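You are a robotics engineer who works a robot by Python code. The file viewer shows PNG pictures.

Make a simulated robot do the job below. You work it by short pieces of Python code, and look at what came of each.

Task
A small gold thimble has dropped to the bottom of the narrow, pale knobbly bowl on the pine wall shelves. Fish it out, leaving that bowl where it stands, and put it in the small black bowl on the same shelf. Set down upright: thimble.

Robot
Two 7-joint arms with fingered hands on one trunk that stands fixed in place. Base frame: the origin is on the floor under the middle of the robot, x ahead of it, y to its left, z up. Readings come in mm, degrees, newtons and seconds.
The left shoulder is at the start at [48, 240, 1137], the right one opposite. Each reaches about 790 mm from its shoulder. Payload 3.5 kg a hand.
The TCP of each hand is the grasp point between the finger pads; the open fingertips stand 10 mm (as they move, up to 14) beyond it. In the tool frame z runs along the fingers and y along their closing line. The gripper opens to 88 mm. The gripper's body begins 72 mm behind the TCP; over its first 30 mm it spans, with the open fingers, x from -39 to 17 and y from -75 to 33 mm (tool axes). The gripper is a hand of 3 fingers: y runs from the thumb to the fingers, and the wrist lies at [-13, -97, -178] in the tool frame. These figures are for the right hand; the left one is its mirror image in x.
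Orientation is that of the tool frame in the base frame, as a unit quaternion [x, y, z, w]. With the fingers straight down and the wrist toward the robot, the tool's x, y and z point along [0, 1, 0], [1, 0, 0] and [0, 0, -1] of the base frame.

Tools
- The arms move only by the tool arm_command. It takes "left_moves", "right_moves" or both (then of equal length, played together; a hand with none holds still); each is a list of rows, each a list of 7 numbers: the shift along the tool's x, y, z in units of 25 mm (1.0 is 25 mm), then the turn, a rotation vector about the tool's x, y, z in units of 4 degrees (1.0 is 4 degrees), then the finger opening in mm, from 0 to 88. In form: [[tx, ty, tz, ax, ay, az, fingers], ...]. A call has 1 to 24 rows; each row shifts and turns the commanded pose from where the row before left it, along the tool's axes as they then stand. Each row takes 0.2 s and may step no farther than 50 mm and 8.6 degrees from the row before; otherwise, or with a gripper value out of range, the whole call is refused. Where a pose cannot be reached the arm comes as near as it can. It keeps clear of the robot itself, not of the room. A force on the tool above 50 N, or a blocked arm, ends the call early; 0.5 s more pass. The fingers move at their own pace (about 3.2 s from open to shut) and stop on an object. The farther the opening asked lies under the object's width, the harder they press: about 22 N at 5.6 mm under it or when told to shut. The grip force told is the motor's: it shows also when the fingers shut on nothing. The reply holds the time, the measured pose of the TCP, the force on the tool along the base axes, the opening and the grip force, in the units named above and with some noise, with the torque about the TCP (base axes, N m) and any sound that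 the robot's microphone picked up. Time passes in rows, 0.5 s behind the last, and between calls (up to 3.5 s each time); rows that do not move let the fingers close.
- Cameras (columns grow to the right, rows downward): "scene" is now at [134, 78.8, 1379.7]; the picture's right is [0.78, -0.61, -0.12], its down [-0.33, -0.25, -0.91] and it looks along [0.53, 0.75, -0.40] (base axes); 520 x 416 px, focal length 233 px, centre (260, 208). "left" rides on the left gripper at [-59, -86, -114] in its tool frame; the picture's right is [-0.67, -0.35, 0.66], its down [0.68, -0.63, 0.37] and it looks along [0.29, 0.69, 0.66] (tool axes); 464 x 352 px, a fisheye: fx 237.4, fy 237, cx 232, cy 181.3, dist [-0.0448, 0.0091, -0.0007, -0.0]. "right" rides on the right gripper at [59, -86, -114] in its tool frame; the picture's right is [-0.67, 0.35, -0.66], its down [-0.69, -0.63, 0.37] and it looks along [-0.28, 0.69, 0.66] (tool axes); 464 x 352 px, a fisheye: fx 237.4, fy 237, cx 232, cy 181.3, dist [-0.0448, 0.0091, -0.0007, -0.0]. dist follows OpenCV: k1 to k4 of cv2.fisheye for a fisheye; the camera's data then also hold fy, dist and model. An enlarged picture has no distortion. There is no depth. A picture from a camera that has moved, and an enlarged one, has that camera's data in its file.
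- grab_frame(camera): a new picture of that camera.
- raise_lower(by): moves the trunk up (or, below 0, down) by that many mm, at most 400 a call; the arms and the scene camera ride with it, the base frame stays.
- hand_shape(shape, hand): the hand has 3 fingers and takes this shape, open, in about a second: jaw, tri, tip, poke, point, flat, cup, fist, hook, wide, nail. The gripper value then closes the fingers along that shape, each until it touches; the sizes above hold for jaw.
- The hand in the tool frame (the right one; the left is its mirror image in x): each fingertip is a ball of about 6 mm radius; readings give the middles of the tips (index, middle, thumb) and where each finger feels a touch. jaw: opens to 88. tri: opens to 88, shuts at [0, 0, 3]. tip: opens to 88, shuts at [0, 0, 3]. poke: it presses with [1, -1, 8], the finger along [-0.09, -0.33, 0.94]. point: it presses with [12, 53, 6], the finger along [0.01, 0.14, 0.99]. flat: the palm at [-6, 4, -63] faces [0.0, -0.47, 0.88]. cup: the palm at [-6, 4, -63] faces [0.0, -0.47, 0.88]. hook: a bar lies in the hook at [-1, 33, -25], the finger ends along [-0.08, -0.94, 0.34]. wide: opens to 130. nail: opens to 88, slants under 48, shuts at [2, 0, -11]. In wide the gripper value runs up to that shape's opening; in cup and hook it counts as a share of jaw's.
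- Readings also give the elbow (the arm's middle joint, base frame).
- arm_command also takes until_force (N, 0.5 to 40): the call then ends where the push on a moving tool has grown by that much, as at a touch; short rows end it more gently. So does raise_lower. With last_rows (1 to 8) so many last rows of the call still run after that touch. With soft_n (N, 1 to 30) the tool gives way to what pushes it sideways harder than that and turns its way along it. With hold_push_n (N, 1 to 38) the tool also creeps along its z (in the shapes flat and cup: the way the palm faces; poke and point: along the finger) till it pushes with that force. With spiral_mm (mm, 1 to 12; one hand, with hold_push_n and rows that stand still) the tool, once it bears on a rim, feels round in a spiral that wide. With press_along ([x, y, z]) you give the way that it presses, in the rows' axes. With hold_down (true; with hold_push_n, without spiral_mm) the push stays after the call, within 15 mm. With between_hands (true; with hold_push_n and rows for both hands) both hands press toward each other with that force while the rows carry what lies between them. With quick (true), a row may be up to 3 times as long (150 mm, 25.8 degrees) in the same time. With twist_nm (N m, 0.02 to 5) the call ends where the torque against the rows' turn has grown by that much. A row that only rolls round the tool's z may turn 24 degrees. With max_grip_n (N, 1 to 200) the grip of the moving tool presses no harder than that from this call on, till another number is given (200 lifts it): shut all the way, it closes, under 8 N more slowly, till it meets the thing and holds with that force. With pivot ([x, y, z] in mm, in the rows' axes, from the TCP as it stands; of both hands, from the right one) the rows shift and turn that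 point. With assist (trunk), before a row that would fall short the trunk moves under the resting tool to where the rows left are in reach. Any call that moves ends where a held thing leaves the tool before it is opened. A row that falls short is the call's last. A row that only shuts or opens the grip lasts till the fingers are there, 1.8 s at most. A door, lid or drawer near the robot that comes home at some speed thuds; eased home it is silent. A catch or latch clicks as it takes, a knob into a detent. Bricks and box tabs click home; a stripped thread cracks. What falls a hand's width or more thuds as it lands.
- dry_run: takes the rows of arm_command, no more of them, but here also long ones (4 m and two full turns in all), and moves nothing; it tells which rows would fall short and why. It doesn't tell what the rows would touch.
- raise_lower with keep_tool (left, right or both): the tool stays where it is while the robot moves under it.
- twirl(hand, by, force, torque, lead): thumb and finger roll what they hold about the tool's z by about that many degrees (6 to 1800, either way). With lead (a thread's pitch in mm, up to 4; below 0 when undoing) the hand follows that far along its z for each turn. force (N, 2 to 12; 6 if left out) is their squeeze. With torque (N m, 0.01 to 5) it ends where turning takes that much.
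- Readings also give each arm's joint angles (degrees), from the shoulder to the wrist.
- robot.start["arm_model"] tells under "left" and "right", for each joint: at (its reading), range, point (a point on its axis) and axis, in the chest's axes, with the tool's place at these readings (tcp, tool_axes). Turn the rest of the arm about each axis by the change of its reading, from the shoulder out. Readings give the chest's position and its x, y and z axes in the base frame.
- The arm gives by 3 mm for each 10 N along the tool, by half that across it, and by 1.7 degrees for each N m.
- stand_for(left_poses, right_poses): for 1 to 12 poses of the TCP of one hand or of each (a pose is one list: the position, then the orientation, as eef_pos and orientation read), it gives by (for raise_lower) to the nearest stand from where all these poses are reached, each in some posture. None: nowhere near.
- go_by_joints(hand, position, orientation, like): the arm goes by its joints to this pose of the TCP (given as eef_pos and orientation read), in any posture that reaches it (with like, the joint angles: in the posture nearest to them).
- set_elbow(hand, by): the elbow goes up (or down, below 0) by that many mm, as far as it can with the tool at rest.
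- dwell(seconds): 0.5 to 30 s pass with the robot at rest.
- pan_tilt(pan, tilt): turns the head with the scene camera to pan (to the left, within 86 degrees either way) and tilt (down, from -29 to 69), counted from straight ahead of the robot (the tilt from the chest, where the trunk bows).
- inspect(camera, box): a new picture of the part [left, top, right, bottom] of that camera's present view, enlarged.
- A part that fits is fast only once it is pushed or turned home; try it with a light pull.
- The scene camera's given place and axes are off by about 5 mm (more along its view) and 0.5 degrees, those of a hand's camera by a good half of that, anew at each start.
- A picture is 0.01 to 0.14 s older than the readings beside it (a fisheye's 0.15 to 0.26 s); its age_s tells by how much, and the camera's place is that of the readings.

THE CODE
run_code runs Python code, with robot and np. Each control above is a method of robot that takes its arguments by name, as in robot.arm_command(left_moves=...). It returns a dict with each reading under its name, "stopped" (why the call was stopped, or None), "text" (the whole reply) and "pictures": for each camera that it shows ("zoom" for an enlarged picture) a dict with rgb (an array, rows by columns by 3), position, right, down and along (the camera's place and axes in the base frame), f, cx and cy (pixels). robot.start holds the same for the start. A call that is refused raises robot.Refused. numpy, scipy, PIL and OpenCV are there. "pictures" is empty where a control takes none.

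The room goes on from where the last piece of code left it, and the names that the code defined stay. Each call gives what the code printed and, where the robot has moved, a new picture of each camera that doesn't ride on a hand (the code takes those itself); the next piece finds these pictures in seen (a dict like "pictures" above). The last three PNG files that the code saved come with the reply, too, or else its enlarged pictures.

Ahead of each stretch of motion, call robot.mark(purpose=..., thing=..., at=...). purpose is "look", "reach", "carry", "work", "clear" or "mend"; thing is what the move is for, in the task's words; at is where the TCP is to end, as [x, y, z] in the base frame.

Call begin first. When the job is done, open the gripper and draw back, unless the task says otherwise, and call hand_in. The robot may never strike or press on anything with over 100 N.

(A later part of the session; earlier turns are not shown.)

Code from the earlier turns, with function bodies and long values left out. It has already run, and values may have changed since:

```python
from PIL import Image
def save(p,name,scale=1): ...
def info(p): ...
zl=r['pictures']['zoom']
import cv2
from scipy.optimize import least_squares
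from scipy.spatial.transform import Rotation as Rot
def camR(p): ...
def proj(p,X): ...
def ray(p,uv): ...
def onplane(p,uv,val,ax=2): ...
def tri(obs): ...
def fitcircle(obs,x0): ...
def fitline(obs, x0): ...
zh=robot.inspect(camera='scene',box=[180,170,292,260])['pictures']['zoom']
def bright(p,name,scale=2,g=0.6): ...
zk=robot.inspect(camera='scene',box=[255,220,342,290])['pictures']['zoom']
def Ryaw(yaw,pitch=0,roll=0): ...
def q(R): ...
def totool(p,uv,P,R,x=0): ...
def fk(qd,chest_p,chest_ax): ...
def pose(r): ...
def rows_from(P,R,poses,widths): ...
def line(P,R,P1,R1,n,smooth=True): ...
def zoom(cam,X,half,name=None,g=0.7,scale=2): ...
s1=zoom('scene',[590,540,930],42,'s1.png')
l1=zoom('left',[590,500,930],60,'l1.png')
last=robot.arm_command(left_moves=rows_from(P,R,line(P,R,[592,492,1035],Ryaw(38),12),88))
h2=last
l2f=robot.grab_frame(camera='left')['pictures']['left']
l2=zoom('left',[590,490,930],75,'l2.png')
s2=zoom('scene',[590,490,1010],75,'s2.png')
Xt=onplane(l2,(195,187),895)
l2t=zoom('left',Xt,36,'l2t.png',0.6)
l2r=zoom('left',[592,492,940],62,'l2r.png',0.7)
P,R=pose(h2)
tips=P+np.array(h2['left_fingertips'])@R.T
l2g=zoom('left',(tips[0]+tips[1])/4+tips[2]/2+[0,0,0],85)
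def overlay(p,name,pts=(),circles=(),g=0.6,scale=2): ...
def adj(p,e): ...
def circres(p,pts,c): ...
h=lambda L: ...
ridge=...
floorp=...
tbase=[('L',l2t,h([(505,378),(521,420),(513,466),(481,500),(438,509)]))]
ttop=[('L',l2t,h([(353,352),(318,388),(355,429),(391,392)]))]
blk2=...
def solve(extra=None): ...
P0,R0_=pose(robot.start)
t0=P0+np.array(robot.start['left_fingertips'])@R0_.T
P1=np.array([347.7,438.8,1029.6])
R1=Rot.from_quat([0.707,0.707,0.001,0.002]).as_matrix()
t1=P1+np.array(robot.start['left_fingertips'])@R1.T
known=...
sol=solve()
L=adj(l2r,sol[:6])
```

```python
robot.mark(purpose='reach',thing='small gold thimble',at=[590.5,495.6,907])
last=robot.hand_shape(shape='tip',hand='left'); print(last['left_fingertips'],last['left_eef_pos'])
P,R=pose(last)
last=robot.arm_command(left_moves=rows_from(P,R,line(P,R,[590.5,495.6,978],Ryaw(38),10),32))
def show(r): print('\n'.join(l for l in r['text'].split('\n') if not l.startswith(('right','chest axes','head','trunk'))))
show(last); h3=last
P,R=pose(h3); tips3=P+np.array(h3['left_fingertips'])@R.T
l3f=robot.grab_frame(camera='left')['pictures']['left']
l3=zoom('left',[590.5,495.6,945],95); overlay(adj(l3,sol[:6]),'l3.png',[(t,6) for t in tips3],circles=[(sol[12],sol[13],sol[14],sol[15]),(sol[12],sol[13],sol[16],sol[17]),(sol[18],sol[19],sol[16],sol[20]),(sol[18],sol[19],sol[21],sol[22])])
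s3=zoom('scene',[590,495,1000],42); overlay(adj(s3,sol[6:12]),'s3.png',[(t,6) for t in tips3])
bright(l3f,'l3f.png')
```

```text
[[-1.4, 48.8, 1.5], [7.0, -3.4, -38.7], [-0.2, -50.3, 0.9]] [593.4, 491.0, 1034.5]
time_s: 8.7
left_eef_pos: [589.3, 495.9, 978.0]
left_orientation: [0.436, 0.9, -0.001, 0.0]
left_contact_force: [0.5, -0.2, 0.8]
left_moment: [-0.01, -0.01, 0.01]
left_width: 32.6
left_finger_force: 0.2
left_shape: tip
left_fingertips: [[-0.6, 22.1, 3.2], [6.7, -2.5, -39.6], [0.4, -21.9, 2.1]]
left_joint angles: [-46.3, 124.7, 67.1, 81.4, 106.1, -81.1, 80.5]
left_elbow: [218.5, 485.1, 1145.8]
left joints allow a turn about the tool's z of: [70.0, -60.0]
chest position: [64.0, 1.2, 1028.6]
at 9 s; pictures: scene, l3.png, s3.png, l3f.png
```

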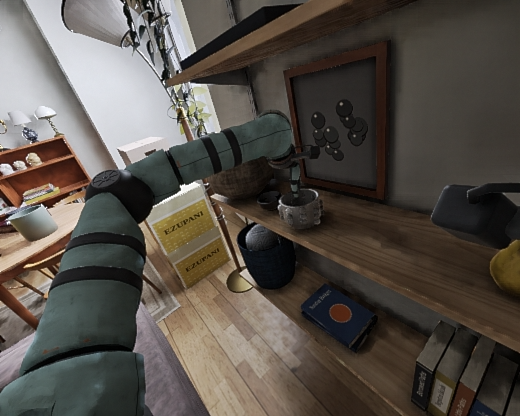

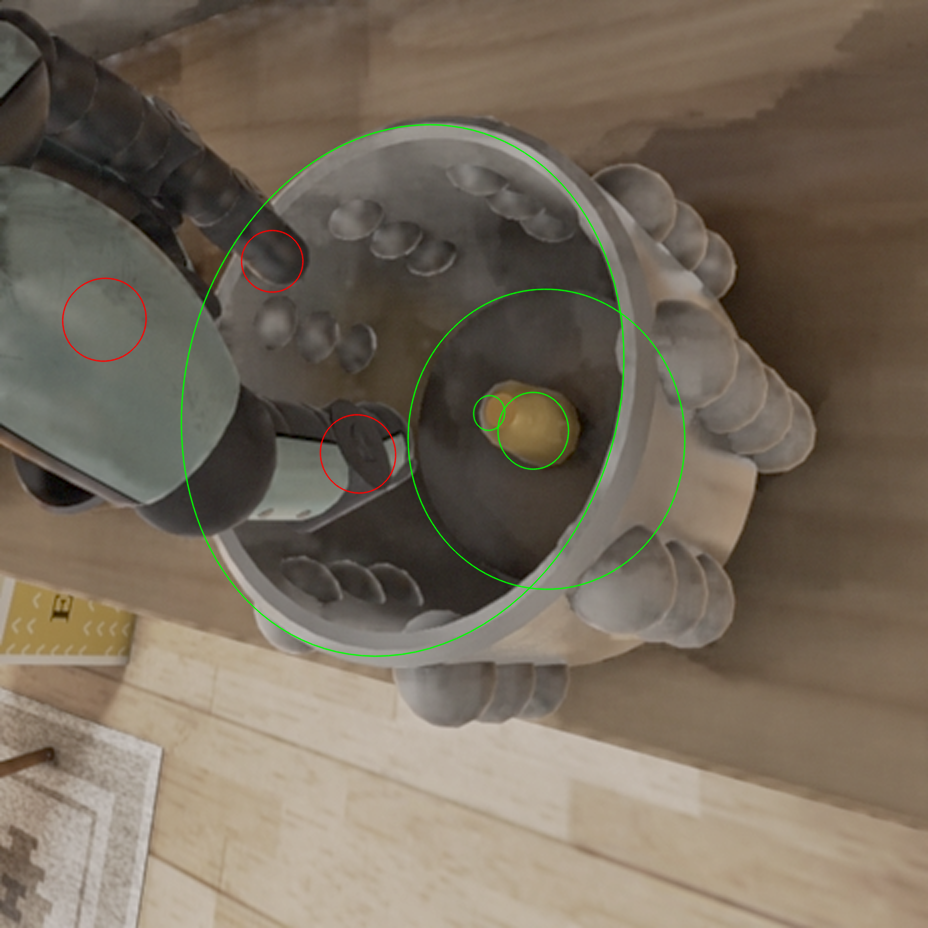

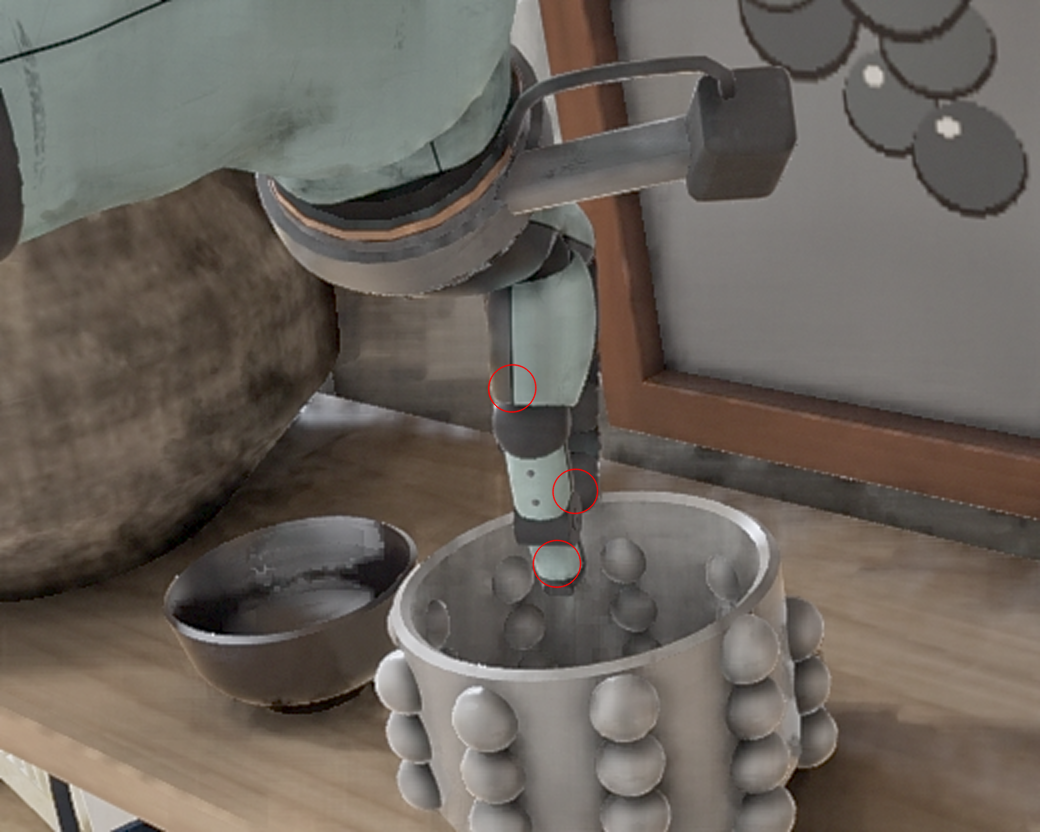

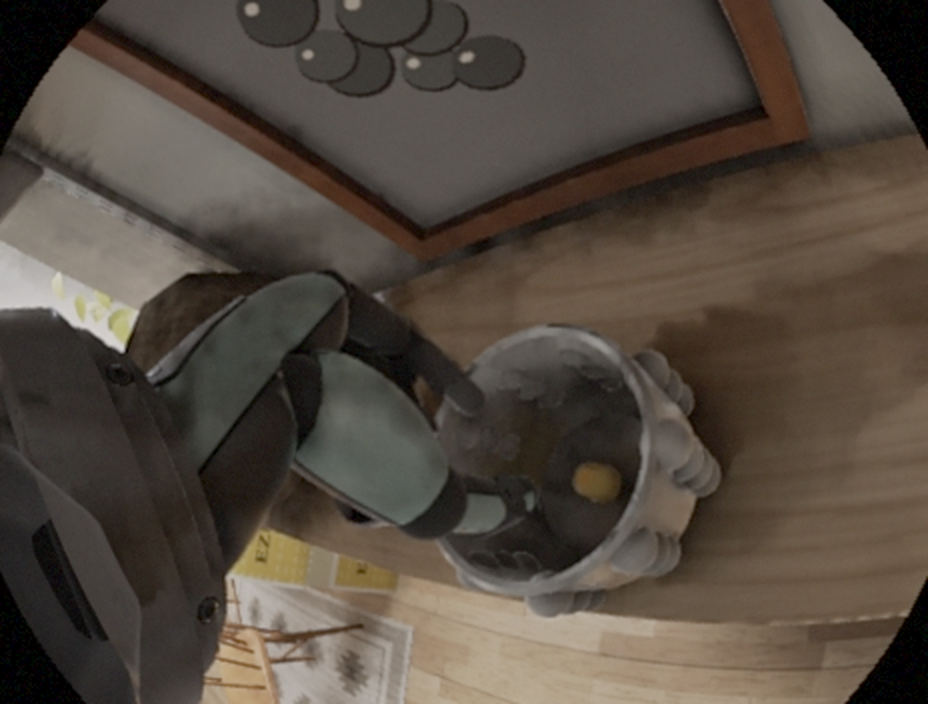

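```python
l3t=zoom('left',[590,494,900],42,'l3t.png',0.6); l3r=zoom('left',[590,494,950],80,'l3r.png',0.7)
Z=adj(zh,sol[6:12])
for nm,uv,x in [('thumb tip',(476,775),0),('thumb IP',(495,700),-6),('thumb MCP',(510,570),0),('thumb MCP back',(465,570),0),('thumb MCP front',(555,575),0),('meta back',(472,500),0),('thenar back',(485,410),0),('thenar front',(605,420),-5),('idx MCP',(748,375),-11),('idx MCP back',(772,370),-11),('palm under',(680,412),-10),('flange low',(400,388),0)]:
    print(nm,totool(Z,np.array(uv)/2,P0,R0_,x))
def tooltri(obs):
    A=np.zeros((3,3)); b=np.zeros(3); rs=[]
    for p,uv,P,R in obs:
        o,d=ray(p,np.array(uv)/2); o=R.T@(o-P); d=R.T@d; M=np.eye(3)-np.outer(d,d); A+=M; b+=M@o; rs.append((o,M))
    X=np.linalg.solve(A,b); return np.round(X,1),[round(float(np.linalg.norm(M@(X-o))),1) for o,M in rs]
print('MCP',tooltri([(Z,(510,570),P0,R0_),(adj(s3,sol[6:12]),(532,424),*pose(h3)),(adj(l3,sol[:6]),(205,458),*pose(h3))]))
for i in range(3):
    f=robot.grab_frame(camera='left'); print(info(f['pictures']['left']), f.get('left_eef_pos'))
```

```text
thumb tip [  0.  -49.8   2.4]
thumb IP [ -6.  -45.1 -16.6]
thumb MCP [  0.  -33.2 -39.9]
thumb MCP back [  0.  -43.2 -44.3]
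thumb MCP front [  0.  -22.9 -34.3]
meta back [  0.  -38.7 -58.6]
thenar back [ -0.  -32.1 -76.4]
thenar front [ -5.   -7.8 -66.3]
idx MCP [-11.   25.3 -66.1]
idx MCP back [-11.   31.8 -64.9]
palm under [-10.    7.6 -63.8]
flange low [  0.  -49.5 -87.7]
MCP (array([ -2.9, -34.2, -42. ]), [0.5, 1.2, 1.0])
{'position': [558.4, 396.1, 1092.5], 'right': [0.1415, -0.7429, -0.6543], 'down': [-0.9194, 0.1463, -0.3649], 'along': [0.3669, 0.6533, -0.6623], 'f': 237.4, 'cx': 232.0, 'cy': 181.3, 'fy': 237.0, 'dist': [-0.0448, 0.0091, -0.0007, -0.0], 'model': 'fisheye', 'age_s': 0.191} None
{'position': [558.4, 396.1, 1092.5], 'right': [0.1415, -0.7429, -0.6543], 'down': [-0.9194, 0.1463, -0.3649], 'along': [0.3669, 0.6533, -0.6623], 'f': 237.4, 'cx': 232.0, 'cy': 181.3, 'fy': 237.0, 'dist': [-0.0448, 0.0091, -0.0007, -0.0], 'model': 'fisheye', 'age_s': 0.191} None
{'position': [558.4, 396.1, 1092.5], 'right': [0.1415, -0.7429, -0.6543], 'down': [-0.9194, 0.1463, -0.3649], 'along': [0.3669, 0.6533, -0.6623], 'f': 237.4, 'cx': 232.0, 'cy': 181.3, 'fy': 237.0, 'dist': [-0.0448, 0.0091, -0.0007, -0.0], 'model': 'fisheye', 'age_s': 0.191} None
at 9 s; pictures: l3t.png, l3r.png
```

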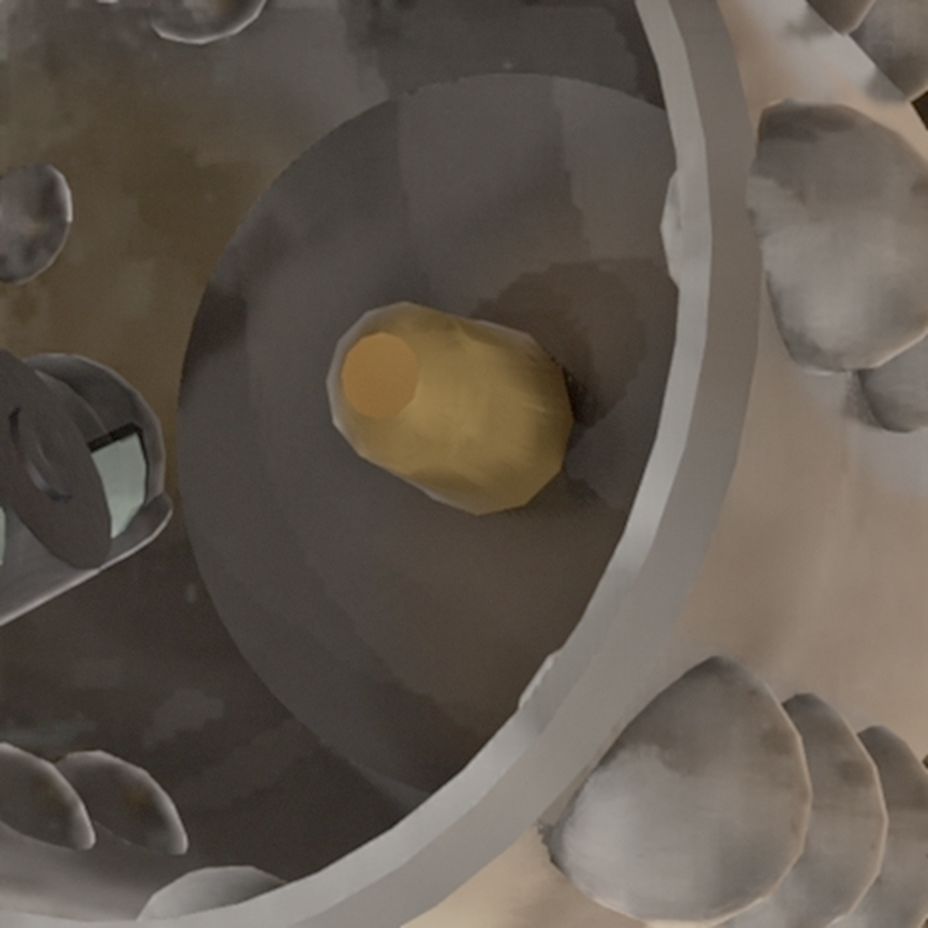

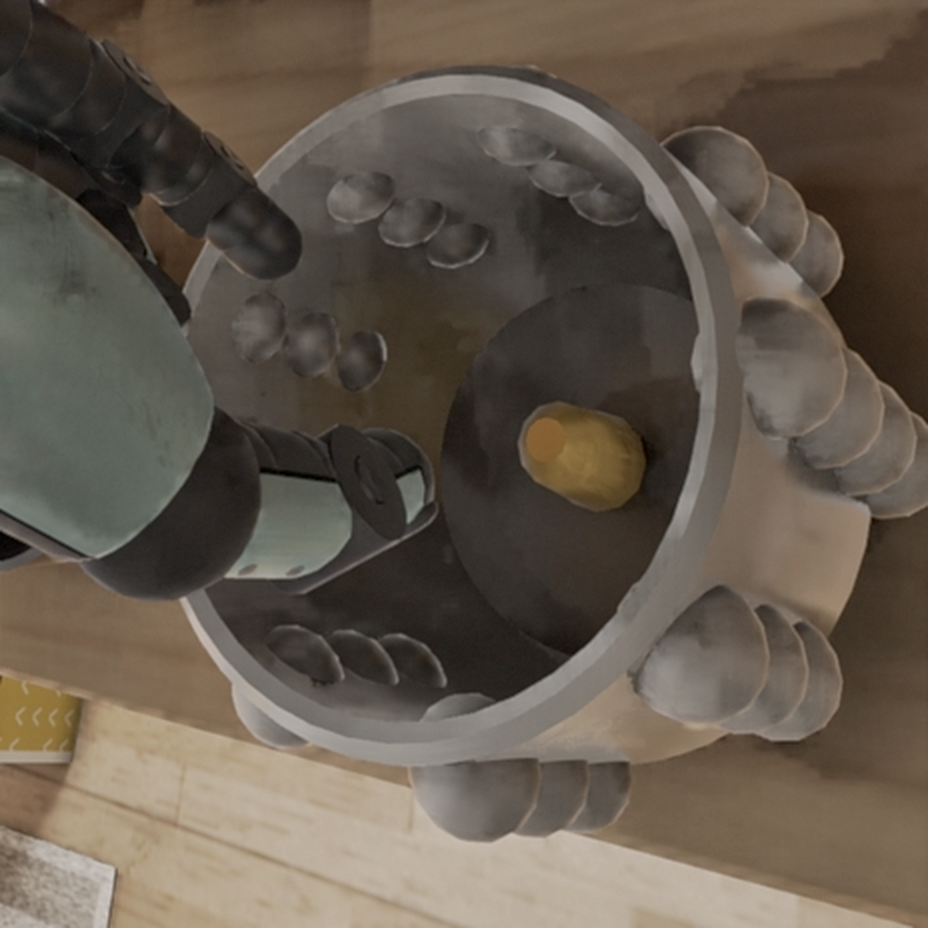

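```python
ridge.append(('L',l3r,h([(470,73),(400,86),(560,95),(640,162),(690,240),(715,330),(709,440),(672,560),(610,647),(520,718),(420,743),(320,728)])))
floorp.append(('L',l3t,h([(510,73),(400,97),(300,158),(220,260),(178,420),(205,580),(290,720),(400,795),(640,98)])))
tbase.append(('L',l3t,h([(561,370),(572,415),(560,468),(523,505),(478,514)])))
ttop.append(('L',l3t,h([(382,333),(341,374),(378,418),(419,376)])))
known.append(('L',l3r,(266,243),tips3[0],2))
def vkey(p): return tuple(np.round(p['position'],1))
def solve2(extra_circ=(),x0e=()):
    views=sorted({vkey(p) for lst in [ridge,floorp,tbase,ttop,blk2]+[e[0] for e in extra_circ] for k,p,_ in lst})
    n0=27+len(x0e)
    def cam(x,k,p):
        i=views.index(vkey(p)); return adj(p,{'L':x[:6],'S':x[6:12]}[k]+x[n0+6*i:n0+6*i+6])
    def res(x):
        E={'L':x[:6],'S':x[6:12]}; cx,cy,zr_,rr,zf,rf,tx,ty,rb,zt,rt,bx,by,bz,br=x[12:27]
        out=[x[:3]/2,x[3:6]/.25,x[6:9]/5,x[9:12]/.5,(x[n0:].reshape(-1,6)/[.7,.7,.7,.2,.2,.2]).ravel()]
        for lst,c in [(ridge,(cx,cy,zr_,rr)),(floorp,(cx,cy,zf,rf)),(tbase,(tx,ty,zf,rb)),(ttop,(tx,ty,zt,rt)),(blk2,(bx,by,bz,br))]+[(e[0],e[1](x)) for e in extra_circ]:
            for k,p,pts in lst: out.append((4 if k=='L' else 2)*circres(cam(x,k,p),pts,c))
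        for k,p,uv,X,w in known:
            pp=adj(p,E[k]); dep=(X-pp['position'])@pp['along']; out.append(w*(proj(pp,X)[0]-np.array(uv)/2)*dep/p['f'])
        return np.concatenate(out)
    s=least_squares(res,np.r_[sol[:27],x0e,np.zeros(6*len(views))])
    sd=np.sqrt(np.diag(np.linalg.inv(s.jac.T@s.jac)))
    print('L',np.round(s.x[:6],2),'S',np.round(s.x[6:12],2)); 
    for n,v,e in zip('cx cy zrim rrim zfloor rfloor tx ty rbase ztop rtop bx by bz br'.split()+['e']*len(x0e),s.x[12:],sd[12:]): print(n,round(v,1),'+-',round(e,1),end='; ')
    print('\nrms',np.sqrt((s.fun[12:]**2).mean()),np.abs(s.fun[12:]).max())
    for v,e in zip(views,s.x[n0:].reshape(-1,6)): print(np.array(v),np.round(e,2))
    return s.x,lambda k,p:cam(s.x,k,p)
so2,cam2=solve2()
L=cam2('L',l3r)
for uv in h([(692,365),(618,600),(462,693),(260,327),(360,197),(517,145),(303,655)]):
    d=onplane(L,uv,so2[14]-14)[:2]-so2[12:14]; print(round(np.hypot(*d),1),round(np.degrees(np.arctan2(d[1],d[0]))))
for yaw,pitch in [(30,0),(30,3),(38,3),(30,5),(40,5)]:
    P,R=pose(last); Rg=Ryaw(yaw,pitch)
    print(yaw,pitch,robot.dry_run(left_moves=rows_from(P,R,[([590,494,903],Rg),([590,494,995],Rg),([596,636,960],Ryaw(42,pitch)),([596,636,903],Ryaw(42,pitch))],32))['text'][:300])
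```

```text
L [-0.92  0.57 -2.11  0.09  0.19  0.01] S [-3.92  1.69  4.91 -0.7   0.22 -0.01]
cx 590.3 +- 0.9; cy 494.9 +- 1.1; zrim 960.4 +- 1.1; rrim 49.0 +- 0.2; zfloor 889.0 +- 1.4; rfloor 35.5 +- 0.2; tx 590.4 +- 0.9; ty 495.0 +- 1.2; rbase 9.2 +- 0.3; ztop 910.1 +- 1.5; rtop 3.9 +- 0.1; bx 593.4 +- 3.1; by 632.1 +- 4.0; bz 927.2 +- 2.9; br 40.7 +- 0.4; 
rms 0.8041321028436568 2.7002897792621883
[ 134.    78.8 1379.7] [ 0.02  0.18 -0.01  0.1  -0.07  0.11]
[ 212.1   78.4 1249.9] [ 0.1   0.14  0.08 -0.   -0.03 -0.07]
[ 260.6  381.2 1144.1] [-0.19  0.26  0.    0.14  0.15  0.01]
[ 261.7  381.6 1242.7] [-0.17  0.08  0.03  0.01  0.11  0.04]
[ 558.4  396.1 1092.5] [-0.45 -0.08 -0.6   0.01  0.14 -0.05]
[ 560.4  392.  1148.6] [ 0.57 -0.14  0.21 -0.05 -0.18  0.06]
40.8 -84
41.0 -131
42.3 -168
41.4 72
41.0 28
42.9 -16
45.3 153
30 0 every row is in reach
left fingertips at the last pose, as now bent (base frame): [[613.0, 651.0, 901.0], [590.0, 639.0, 943.0], [580.0, 621.0, 902.0]]
30 3 every row is in reach
left fingertips at the last pose, as now bent (base frame): [[613.0, 651.0, 900.0], [591.0, 641.0, 943.0], [580.0, 621.0, 903.0]]
38 3 every row is in reach
left fingertips at the last pose, as now bent (base frame): [[613.0, 651.0, 900.0], [591.0, 641.0, 943.0], [580.0, 621.0, 903.0]]
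30 5 every row is in reach
left fingertips at the last pose, as now bent (base frame): [[613.0, 650.0, 899.0], [592.0, 641.0, 943.0], [580.0, 621.0, 904.0]]
40 5 every row is in reach
left fingertips at the last pose, as now bent (base frame): [[613.0, 650.0, 899.0], [592.0, 641.0, 943.0], [580.0, 621.0, 904.0]]
at 9 s; pictures: scene
```

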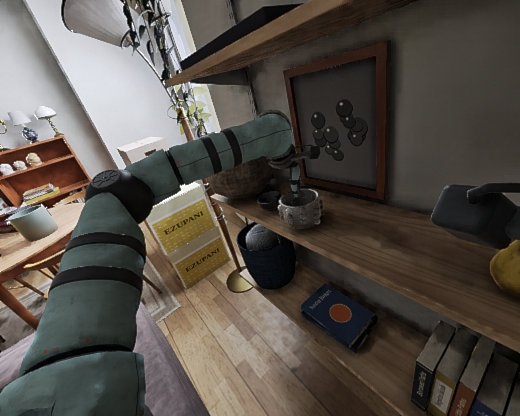

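```python
Rg=Ryaw(26,3)
robot.mark(purpose='reach',thing='small gold thimble',at=[590.5,495,904])
P,R=pose(last)
poses=[]
n=9
rv=Rot.from_matrix(R.T@Rg).as_rotvec()
for i in range(1,n+1):
    s=i/n; a=min(1,s*2); p=P+(np.array([591.7,495.6,P[2]])-P)*a; p[2]=P[2]+(915-P[2])*s
    poses.append((p,R@Rot.from_rotvec(rv*a).as_matrix()))
last=robot.arm_command(left_moves=rows_from(P,R,poses,32),until_force=3); show(last); h4=last
P,R=pose(h4); tips4=P+np.array(h4['left_fingertips'])@R.T; print(tips4)
def circs(s): return [(s[12],s[13],s[14],s[15]),(s[12],s[13],s[16],s[17]),(s[18],s[19],s[16],s[20]),(s[18],s[19],s[21],s[22])]
l4=zoom('left',[590.5,495.6,945],105); overlay(adj(l4,so2[:6]),'l4.png',[(t,6) for t in tips4],circles=circs(so2))
s4=zoom('scene',[590,495,950],36); overlay(adj(s4,so2[6:12]),'s4.png',[(t,6) for t in tips4],circles=circs(so2)[:1])
r4=zoom('right',[590,495,950],40,'r4.png')
```

```text
time_s: 11.7
left_eef_pos: [590.7, 495.7, 915.9]
left_orientation: [0.529, 0.848, -0.021, -0.011]
left_contact_force: [-0.3, -0.4, -0.2]
left_moment: [0.01, -0.01, -0.02]
left_width: 32.6
left_finger_force: 0.0
left_shape: tip
left_fingertips: [[-0.6, 22.1, 3.2], [6.7, -2.5, -39.6], [0.4, -21.9, 2.1]]
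left_joint angles: [-48.2, 124.9, 57.0, 81.7, 107.9, -61.7, 61.9]
left_elbow: [217.3, 486.5, 1140.0]
left joints allow a turn about the tool's z of: [50.0, -70.0]
chest position: [62.6, 1.4, 1031.4]
[[610.66034965 504.78980437 911.66090833]
 [587.12983921 501.56929306 955.54978374]
 [570.79030412 486.39126369 914.8363091 ]]
at 12 s; pictures: scene, l4.png, s4.png, r4.png
```

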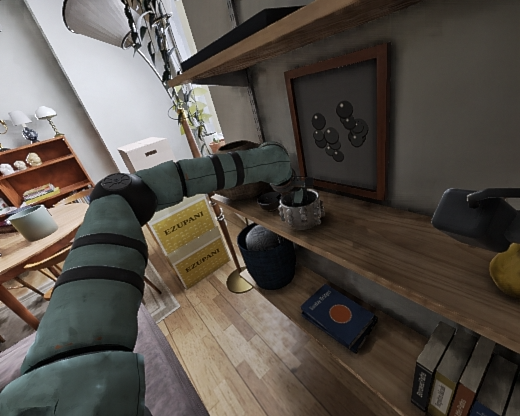

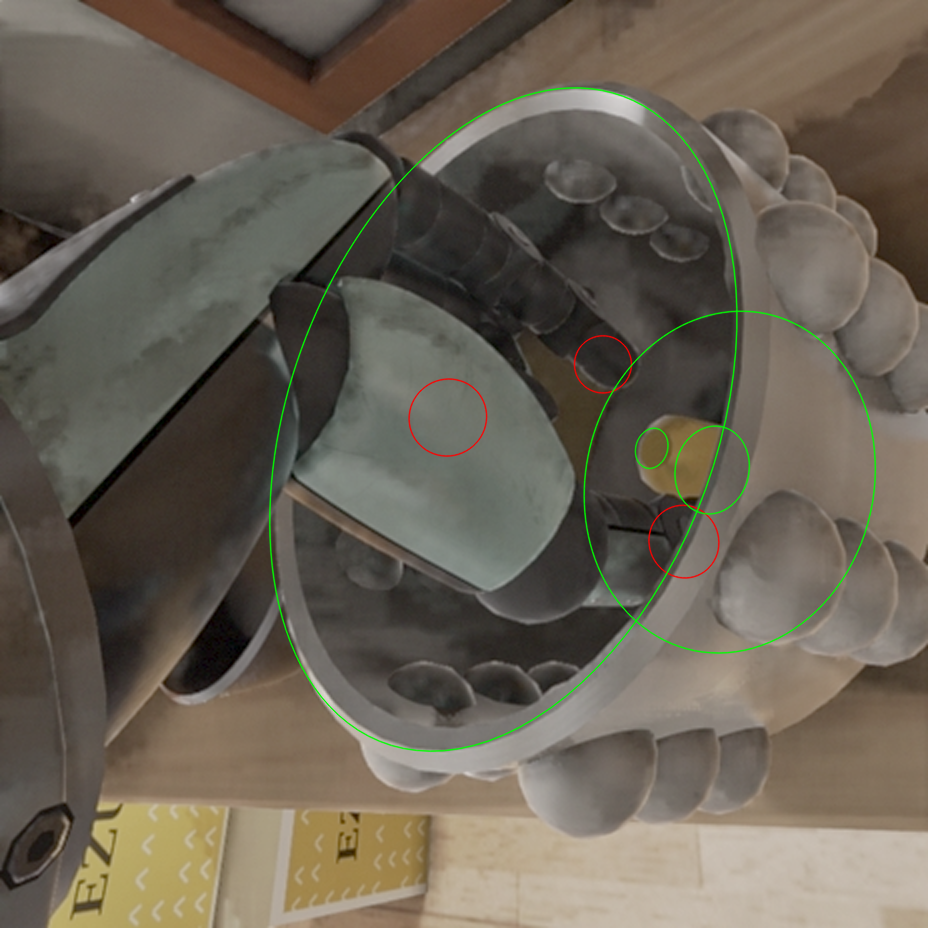

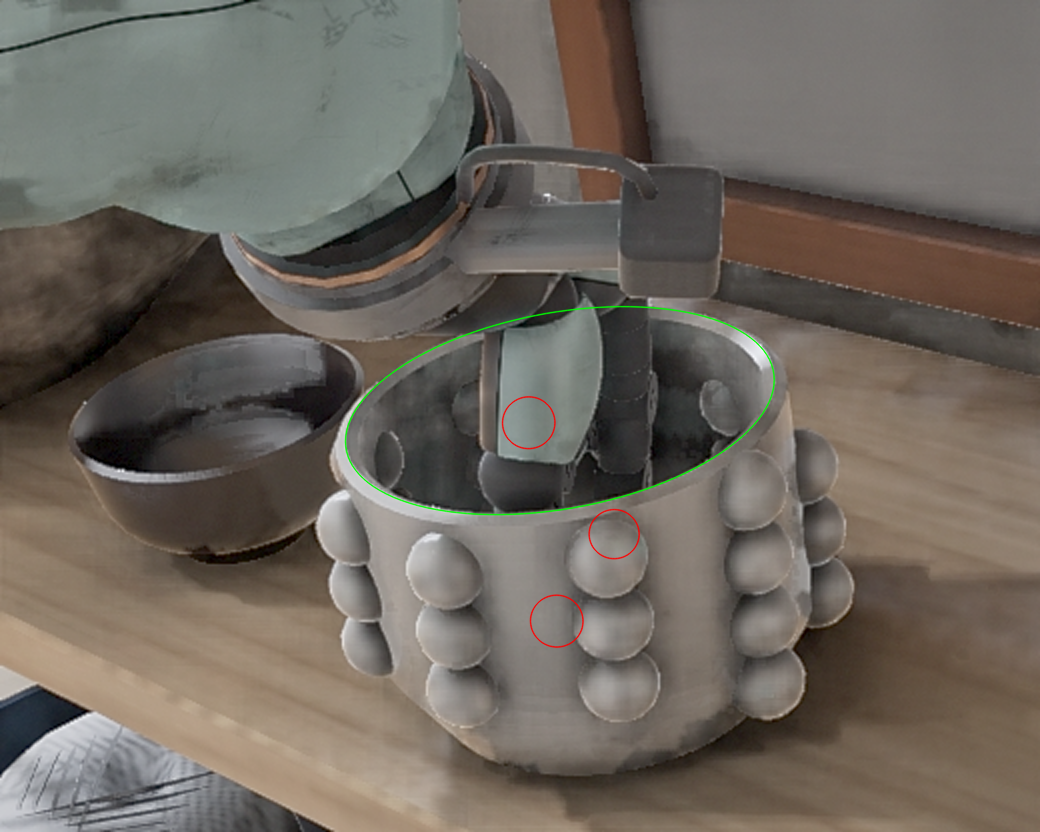

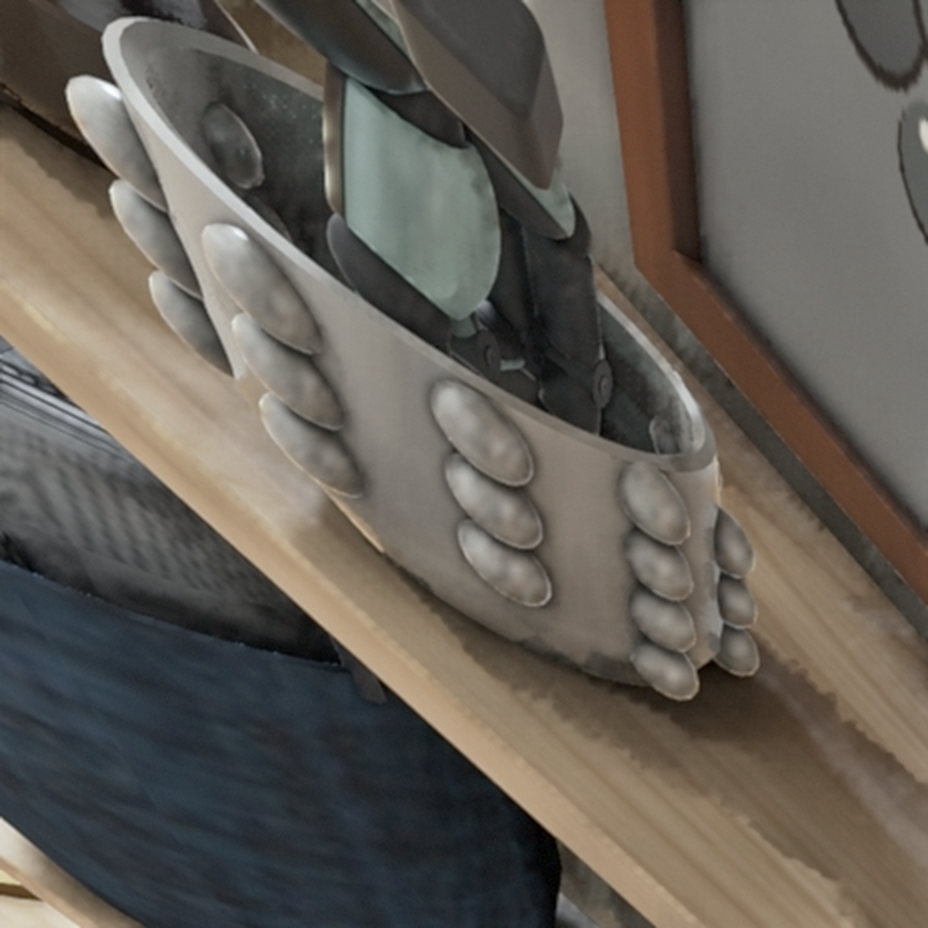

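```python
P,R=pose(last)
last=robot.arm_command(left_moves=rows_from(P,R,line(P,R,[590.6,495.0,903.8],R,3,False),27),until_force=3); show(last); h5=last
P,R=pose(h5); tips5=P+np.array(h5['left_fingertips'])@R.T; print(tips5)
l5=zoom('left',[590.5,495.6,920],60); overlay(adj(l5,so2[:6]),'l5.png',[(t,6) for t in tips5],circles=circs(so2))
mid=(tips5[0]+tips5[2])/2; err=R.T@(mid-np.array([590.4,495,901])); print('err tool',err)
if last['stopped'] is None and abs(err[0])<1.3 and abs(err[1])<1.6 and abs(err[2])<2.5:
    last=robot.arm_command(left_moves=[[0,0,0,0,0,0,0]]*3,max_grip_n=5); show(last); h6=last
    P,R=pose(h6); tips6=P+np.array(h6['left_fingertips'])@R.T; print(tips6)
    l6=zoom('left',[590.5,495.6,920],60); overlay(adj(l6,so2[:6]),'l6.png',[(t,6) for t in tips6],circles=circs(so2))
```

```text
time_s: 12.8
left_eef_pos: [592.3, 494.7, 903.1]
left_orientation: [0.529, 0.848, -0.022, -0.011]
left_contact_force: [-0.2, 0.8, -0.2]
left_moment: [-0.04, 0.02, 0.0]
left_width: 25.7
left_finger_force: 0.0
left_shape: tip
left_fingertips: [[-0.2, 20.1, 2.8], [6.5, -2.5, -40.3], [0.3, -19.5, 1.6]]
left_joint angles: [-49.3, 125.4, 56.2, 82.1, 106.7, -59.6, 62.4]
left_elbow: [221.5, 485.2, 1139.5]
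left joints allow a turn about the tool's z of: [50.0, -70.0]
chest position: [63.1, 1.5, 1031.2]
[[610.30228663 503.27432765 899.31997599]
 [588.88900565 500.47485288 943.44360162]
 [574.60740933 486.36592166 902.45550498]]
err tool [-1.06479346  1.76992647  0.03054114]
at 13 s; pictures: scene, l5.png
```

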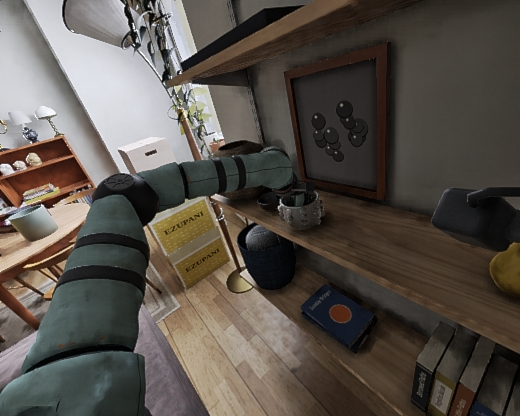

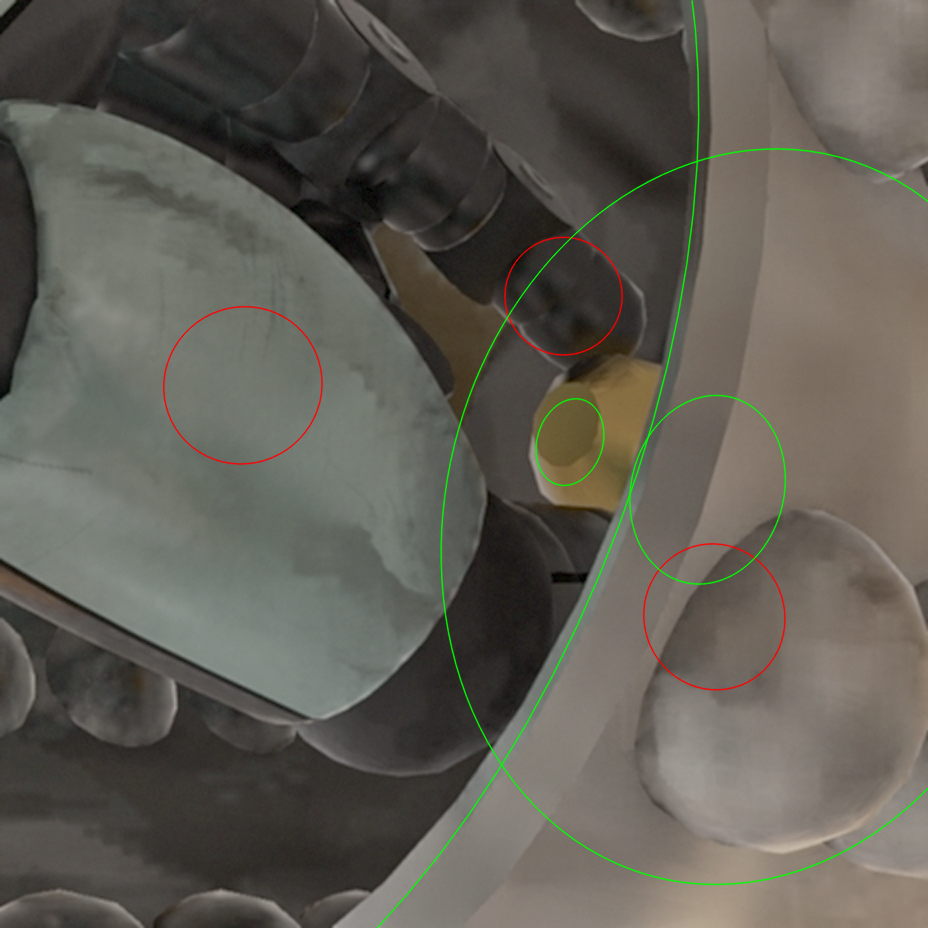

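```python
for nm,p,uv,hh in [('l5',l5,(567,425),h5),('l4',l4,(657,447),h4)]:
    P,R=pose(hh)
    for e in [np.zeros(6),sol[:6],so2[:6]]:
        print(nm,[np.round(R.T@(onplane(adj(p,e),np.array(uv)/2,z)-[0,0,9]-P),1) for z in (909,910.1,911.5)])
l5t=zoom('left',[592,496,905],38,'l5t.png',0.5)
```

```text
l5 [array([-0.8,  0.8,  3.1]), array([-1.4, -0. ,  2. ]), array([-2.1, -1.1,  0.7])]
l5 [array([0.2, 0.8, 3.1]), array([-0.4, -0.1,  2. ]), array([-1.1, -1.2,  0.7])]
l5 [array([1.2, 1. , 3.1]), array([0.6, 0.1, 2. ]), array([-0.1, -1. ,  0.6])]
l4 [array([-2.9,  0.3, 15.9]), array([-3.4, -0.4, 14.9]), array([-4.1, -1.4, 13.5])]
l4 [array([-2. ,  0.2, 15.9]), array([-2.5, -0.6, 14.9]), array([-3.2, -1.6, 13.5])]
l4 [array([-1.1,  0.3, 15.9]), array([-1.6, -0.5, 14.8]), array([-2.2, -1.4, 13.5])]
at 13 s; pictures: l5t.png
```

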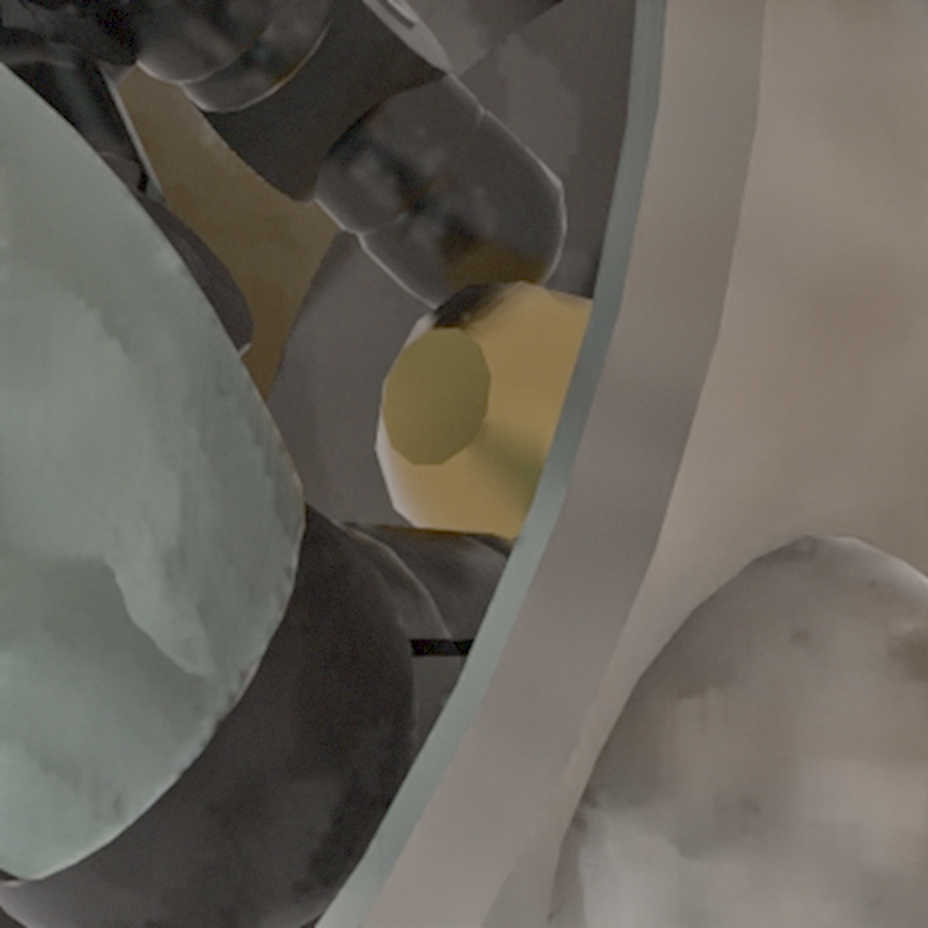

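```python
last=robot.arm_command(left_moves=[[0,0,0,0,0,0,0]]*3,max_grip_n=5); show(last); h6=last
P,R=pose(h6); tips6=P+np.array(h6['left_fingertips'])@R.T; print(tips6)
l6=zoom('left',[590.5,495.6,920],60); overlay(adj(l6,so2[:6]),'l6.png',[(t,6) for t in tips6],circles=circs(so2))
```

```text
time_s: 14.4
left_eef_pos: [592.2, 494.6, 903.5]
left_orientation: [0.529, 0.848, -0.022, -0.011]
left_contact_force: [0.6, 1.0, -0.4]
left_mean force: [0.06, 0.02, 0.3]
left_moment: [0.01, -0.01, -0.04]
left_width: 10.3
left_finger_force: 5.1
left_shape: tip
left_fingertips: [[-1.3, 13.2, 3.1], [7.7, -2.8, -44.6], [0.2, -11.3, 3.1]]
left_touch: [[0.2, 9.4, 3.9], -, [-0.6, -7.2, 3.2]]
left_joint angles: [-49.3, 125.4, 56.2, 82.1, 106.7, -59.6, 62.4]
left_elbow: [221.5, 485.2, 1139.5]
left joints allow a turn about the tool's z of: [50.0, -70.0]
chest position: [63.0, 1.4, 1031.2]
[[604.48349217 499.14896924 899.7633305 ]
 [588.17247461 501.43125807 948.14754139]
 [581.84471572 489.73818638 900.9562123 ]]
at 14 s; pictures: scene, l6.png
```

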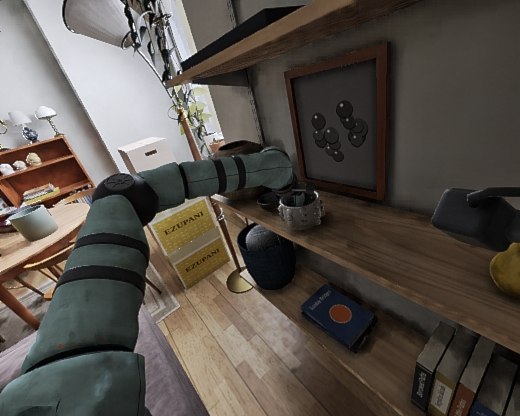

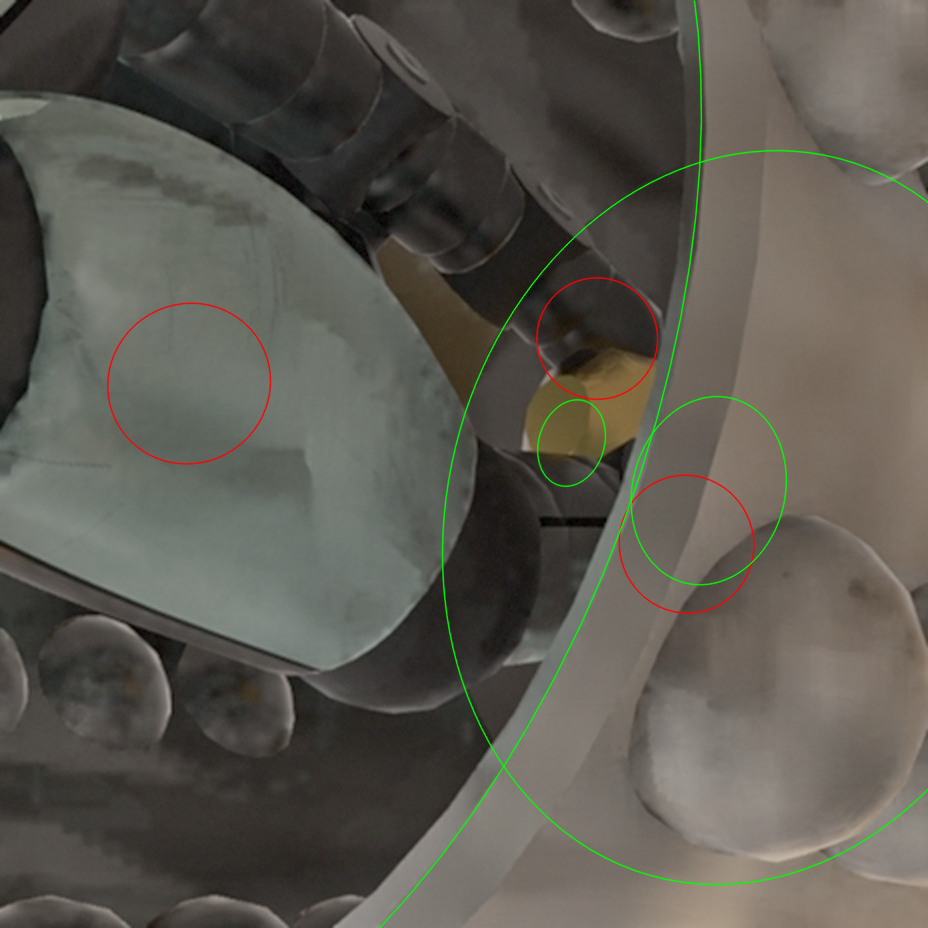

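```python
P,R=pose(last)
Rz=lambda a:Rot.from_euler('z',a,degrees=True).as_matrix()
tgt=np.array([594,633,968.])
poses=[(P+[0,0,dz],R) for dz in (3,10,21,35,51,68,83)]
for s,z in [(0.06,997),(0.19,1002),(0.36,1002),(0.54,998),(0.71,991),(0.85,982),(0.95,974),(1,968)]:
    p=P+(tgt-P)*s; p[2]=z; poses.append((p,Rz(14*s)@R))
rows=rows_from(P,R,poses,0)
d=robot.dry_run(left_moves=rows); print(d['text'])
if d['text'].startswith('every row'):
    robot.mark(purpose='carry',thing='small gold thimble',at=[594,633,905])
    last=robot.arm_command(left_moves=rows); show(last); h7=last
    P,R=pose(h7); tips7=P+np.array(h7['left_fingertips'])@R.T
    l7=zoom('left',[594,633,930],80,'l7.png',0.55)
    s7=zoom('scene',[592,600,940],35,'s7.png',0.6)
    l7t=zoom('left',P,38,'l7t.png',0.55)
```

```text
every row is in reach
left fingertips at the last pose, as now bent (base frame): [[605.0, 640.0, 965.0], [590.0, 638.0, 1014.0], [586.0, 626.0, 966.0]]
time_s: 17.8
left_eef_pos: [595.8, 632.8, 967.5]
left_orientation: [0.424, 0.905, -0.022, -0.008]
left_contact_force: [0.5, -0.7, 0.2]
left_moment: [-0.02, 0.0, -0.01]
left_width: 7.1
left_finger_force: 4.5
left_shape: tip
left_fingertips: [[0.3, 13.0, 4.2], [6.8, -1.9, -47.6], [-1.3, -10.9, 3.2]]
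left_touch: [[0.6, 10.2, 3.8], -, [-1.1, -7.1, 4.3]]
left_joint angles: [-53.3, 132.3, 55.0, 44.7, 128.8, -67.9, 42.8]
left_elbow: [251.0, 466.2, 1137.1]
left joints allow a turn about the tool's z of: [30.0, -30.0]
chest position: [63.1, 1.8, 1031.2]
at 18 s; pictures: scene, l7.png, s7.png, l7t.png
```

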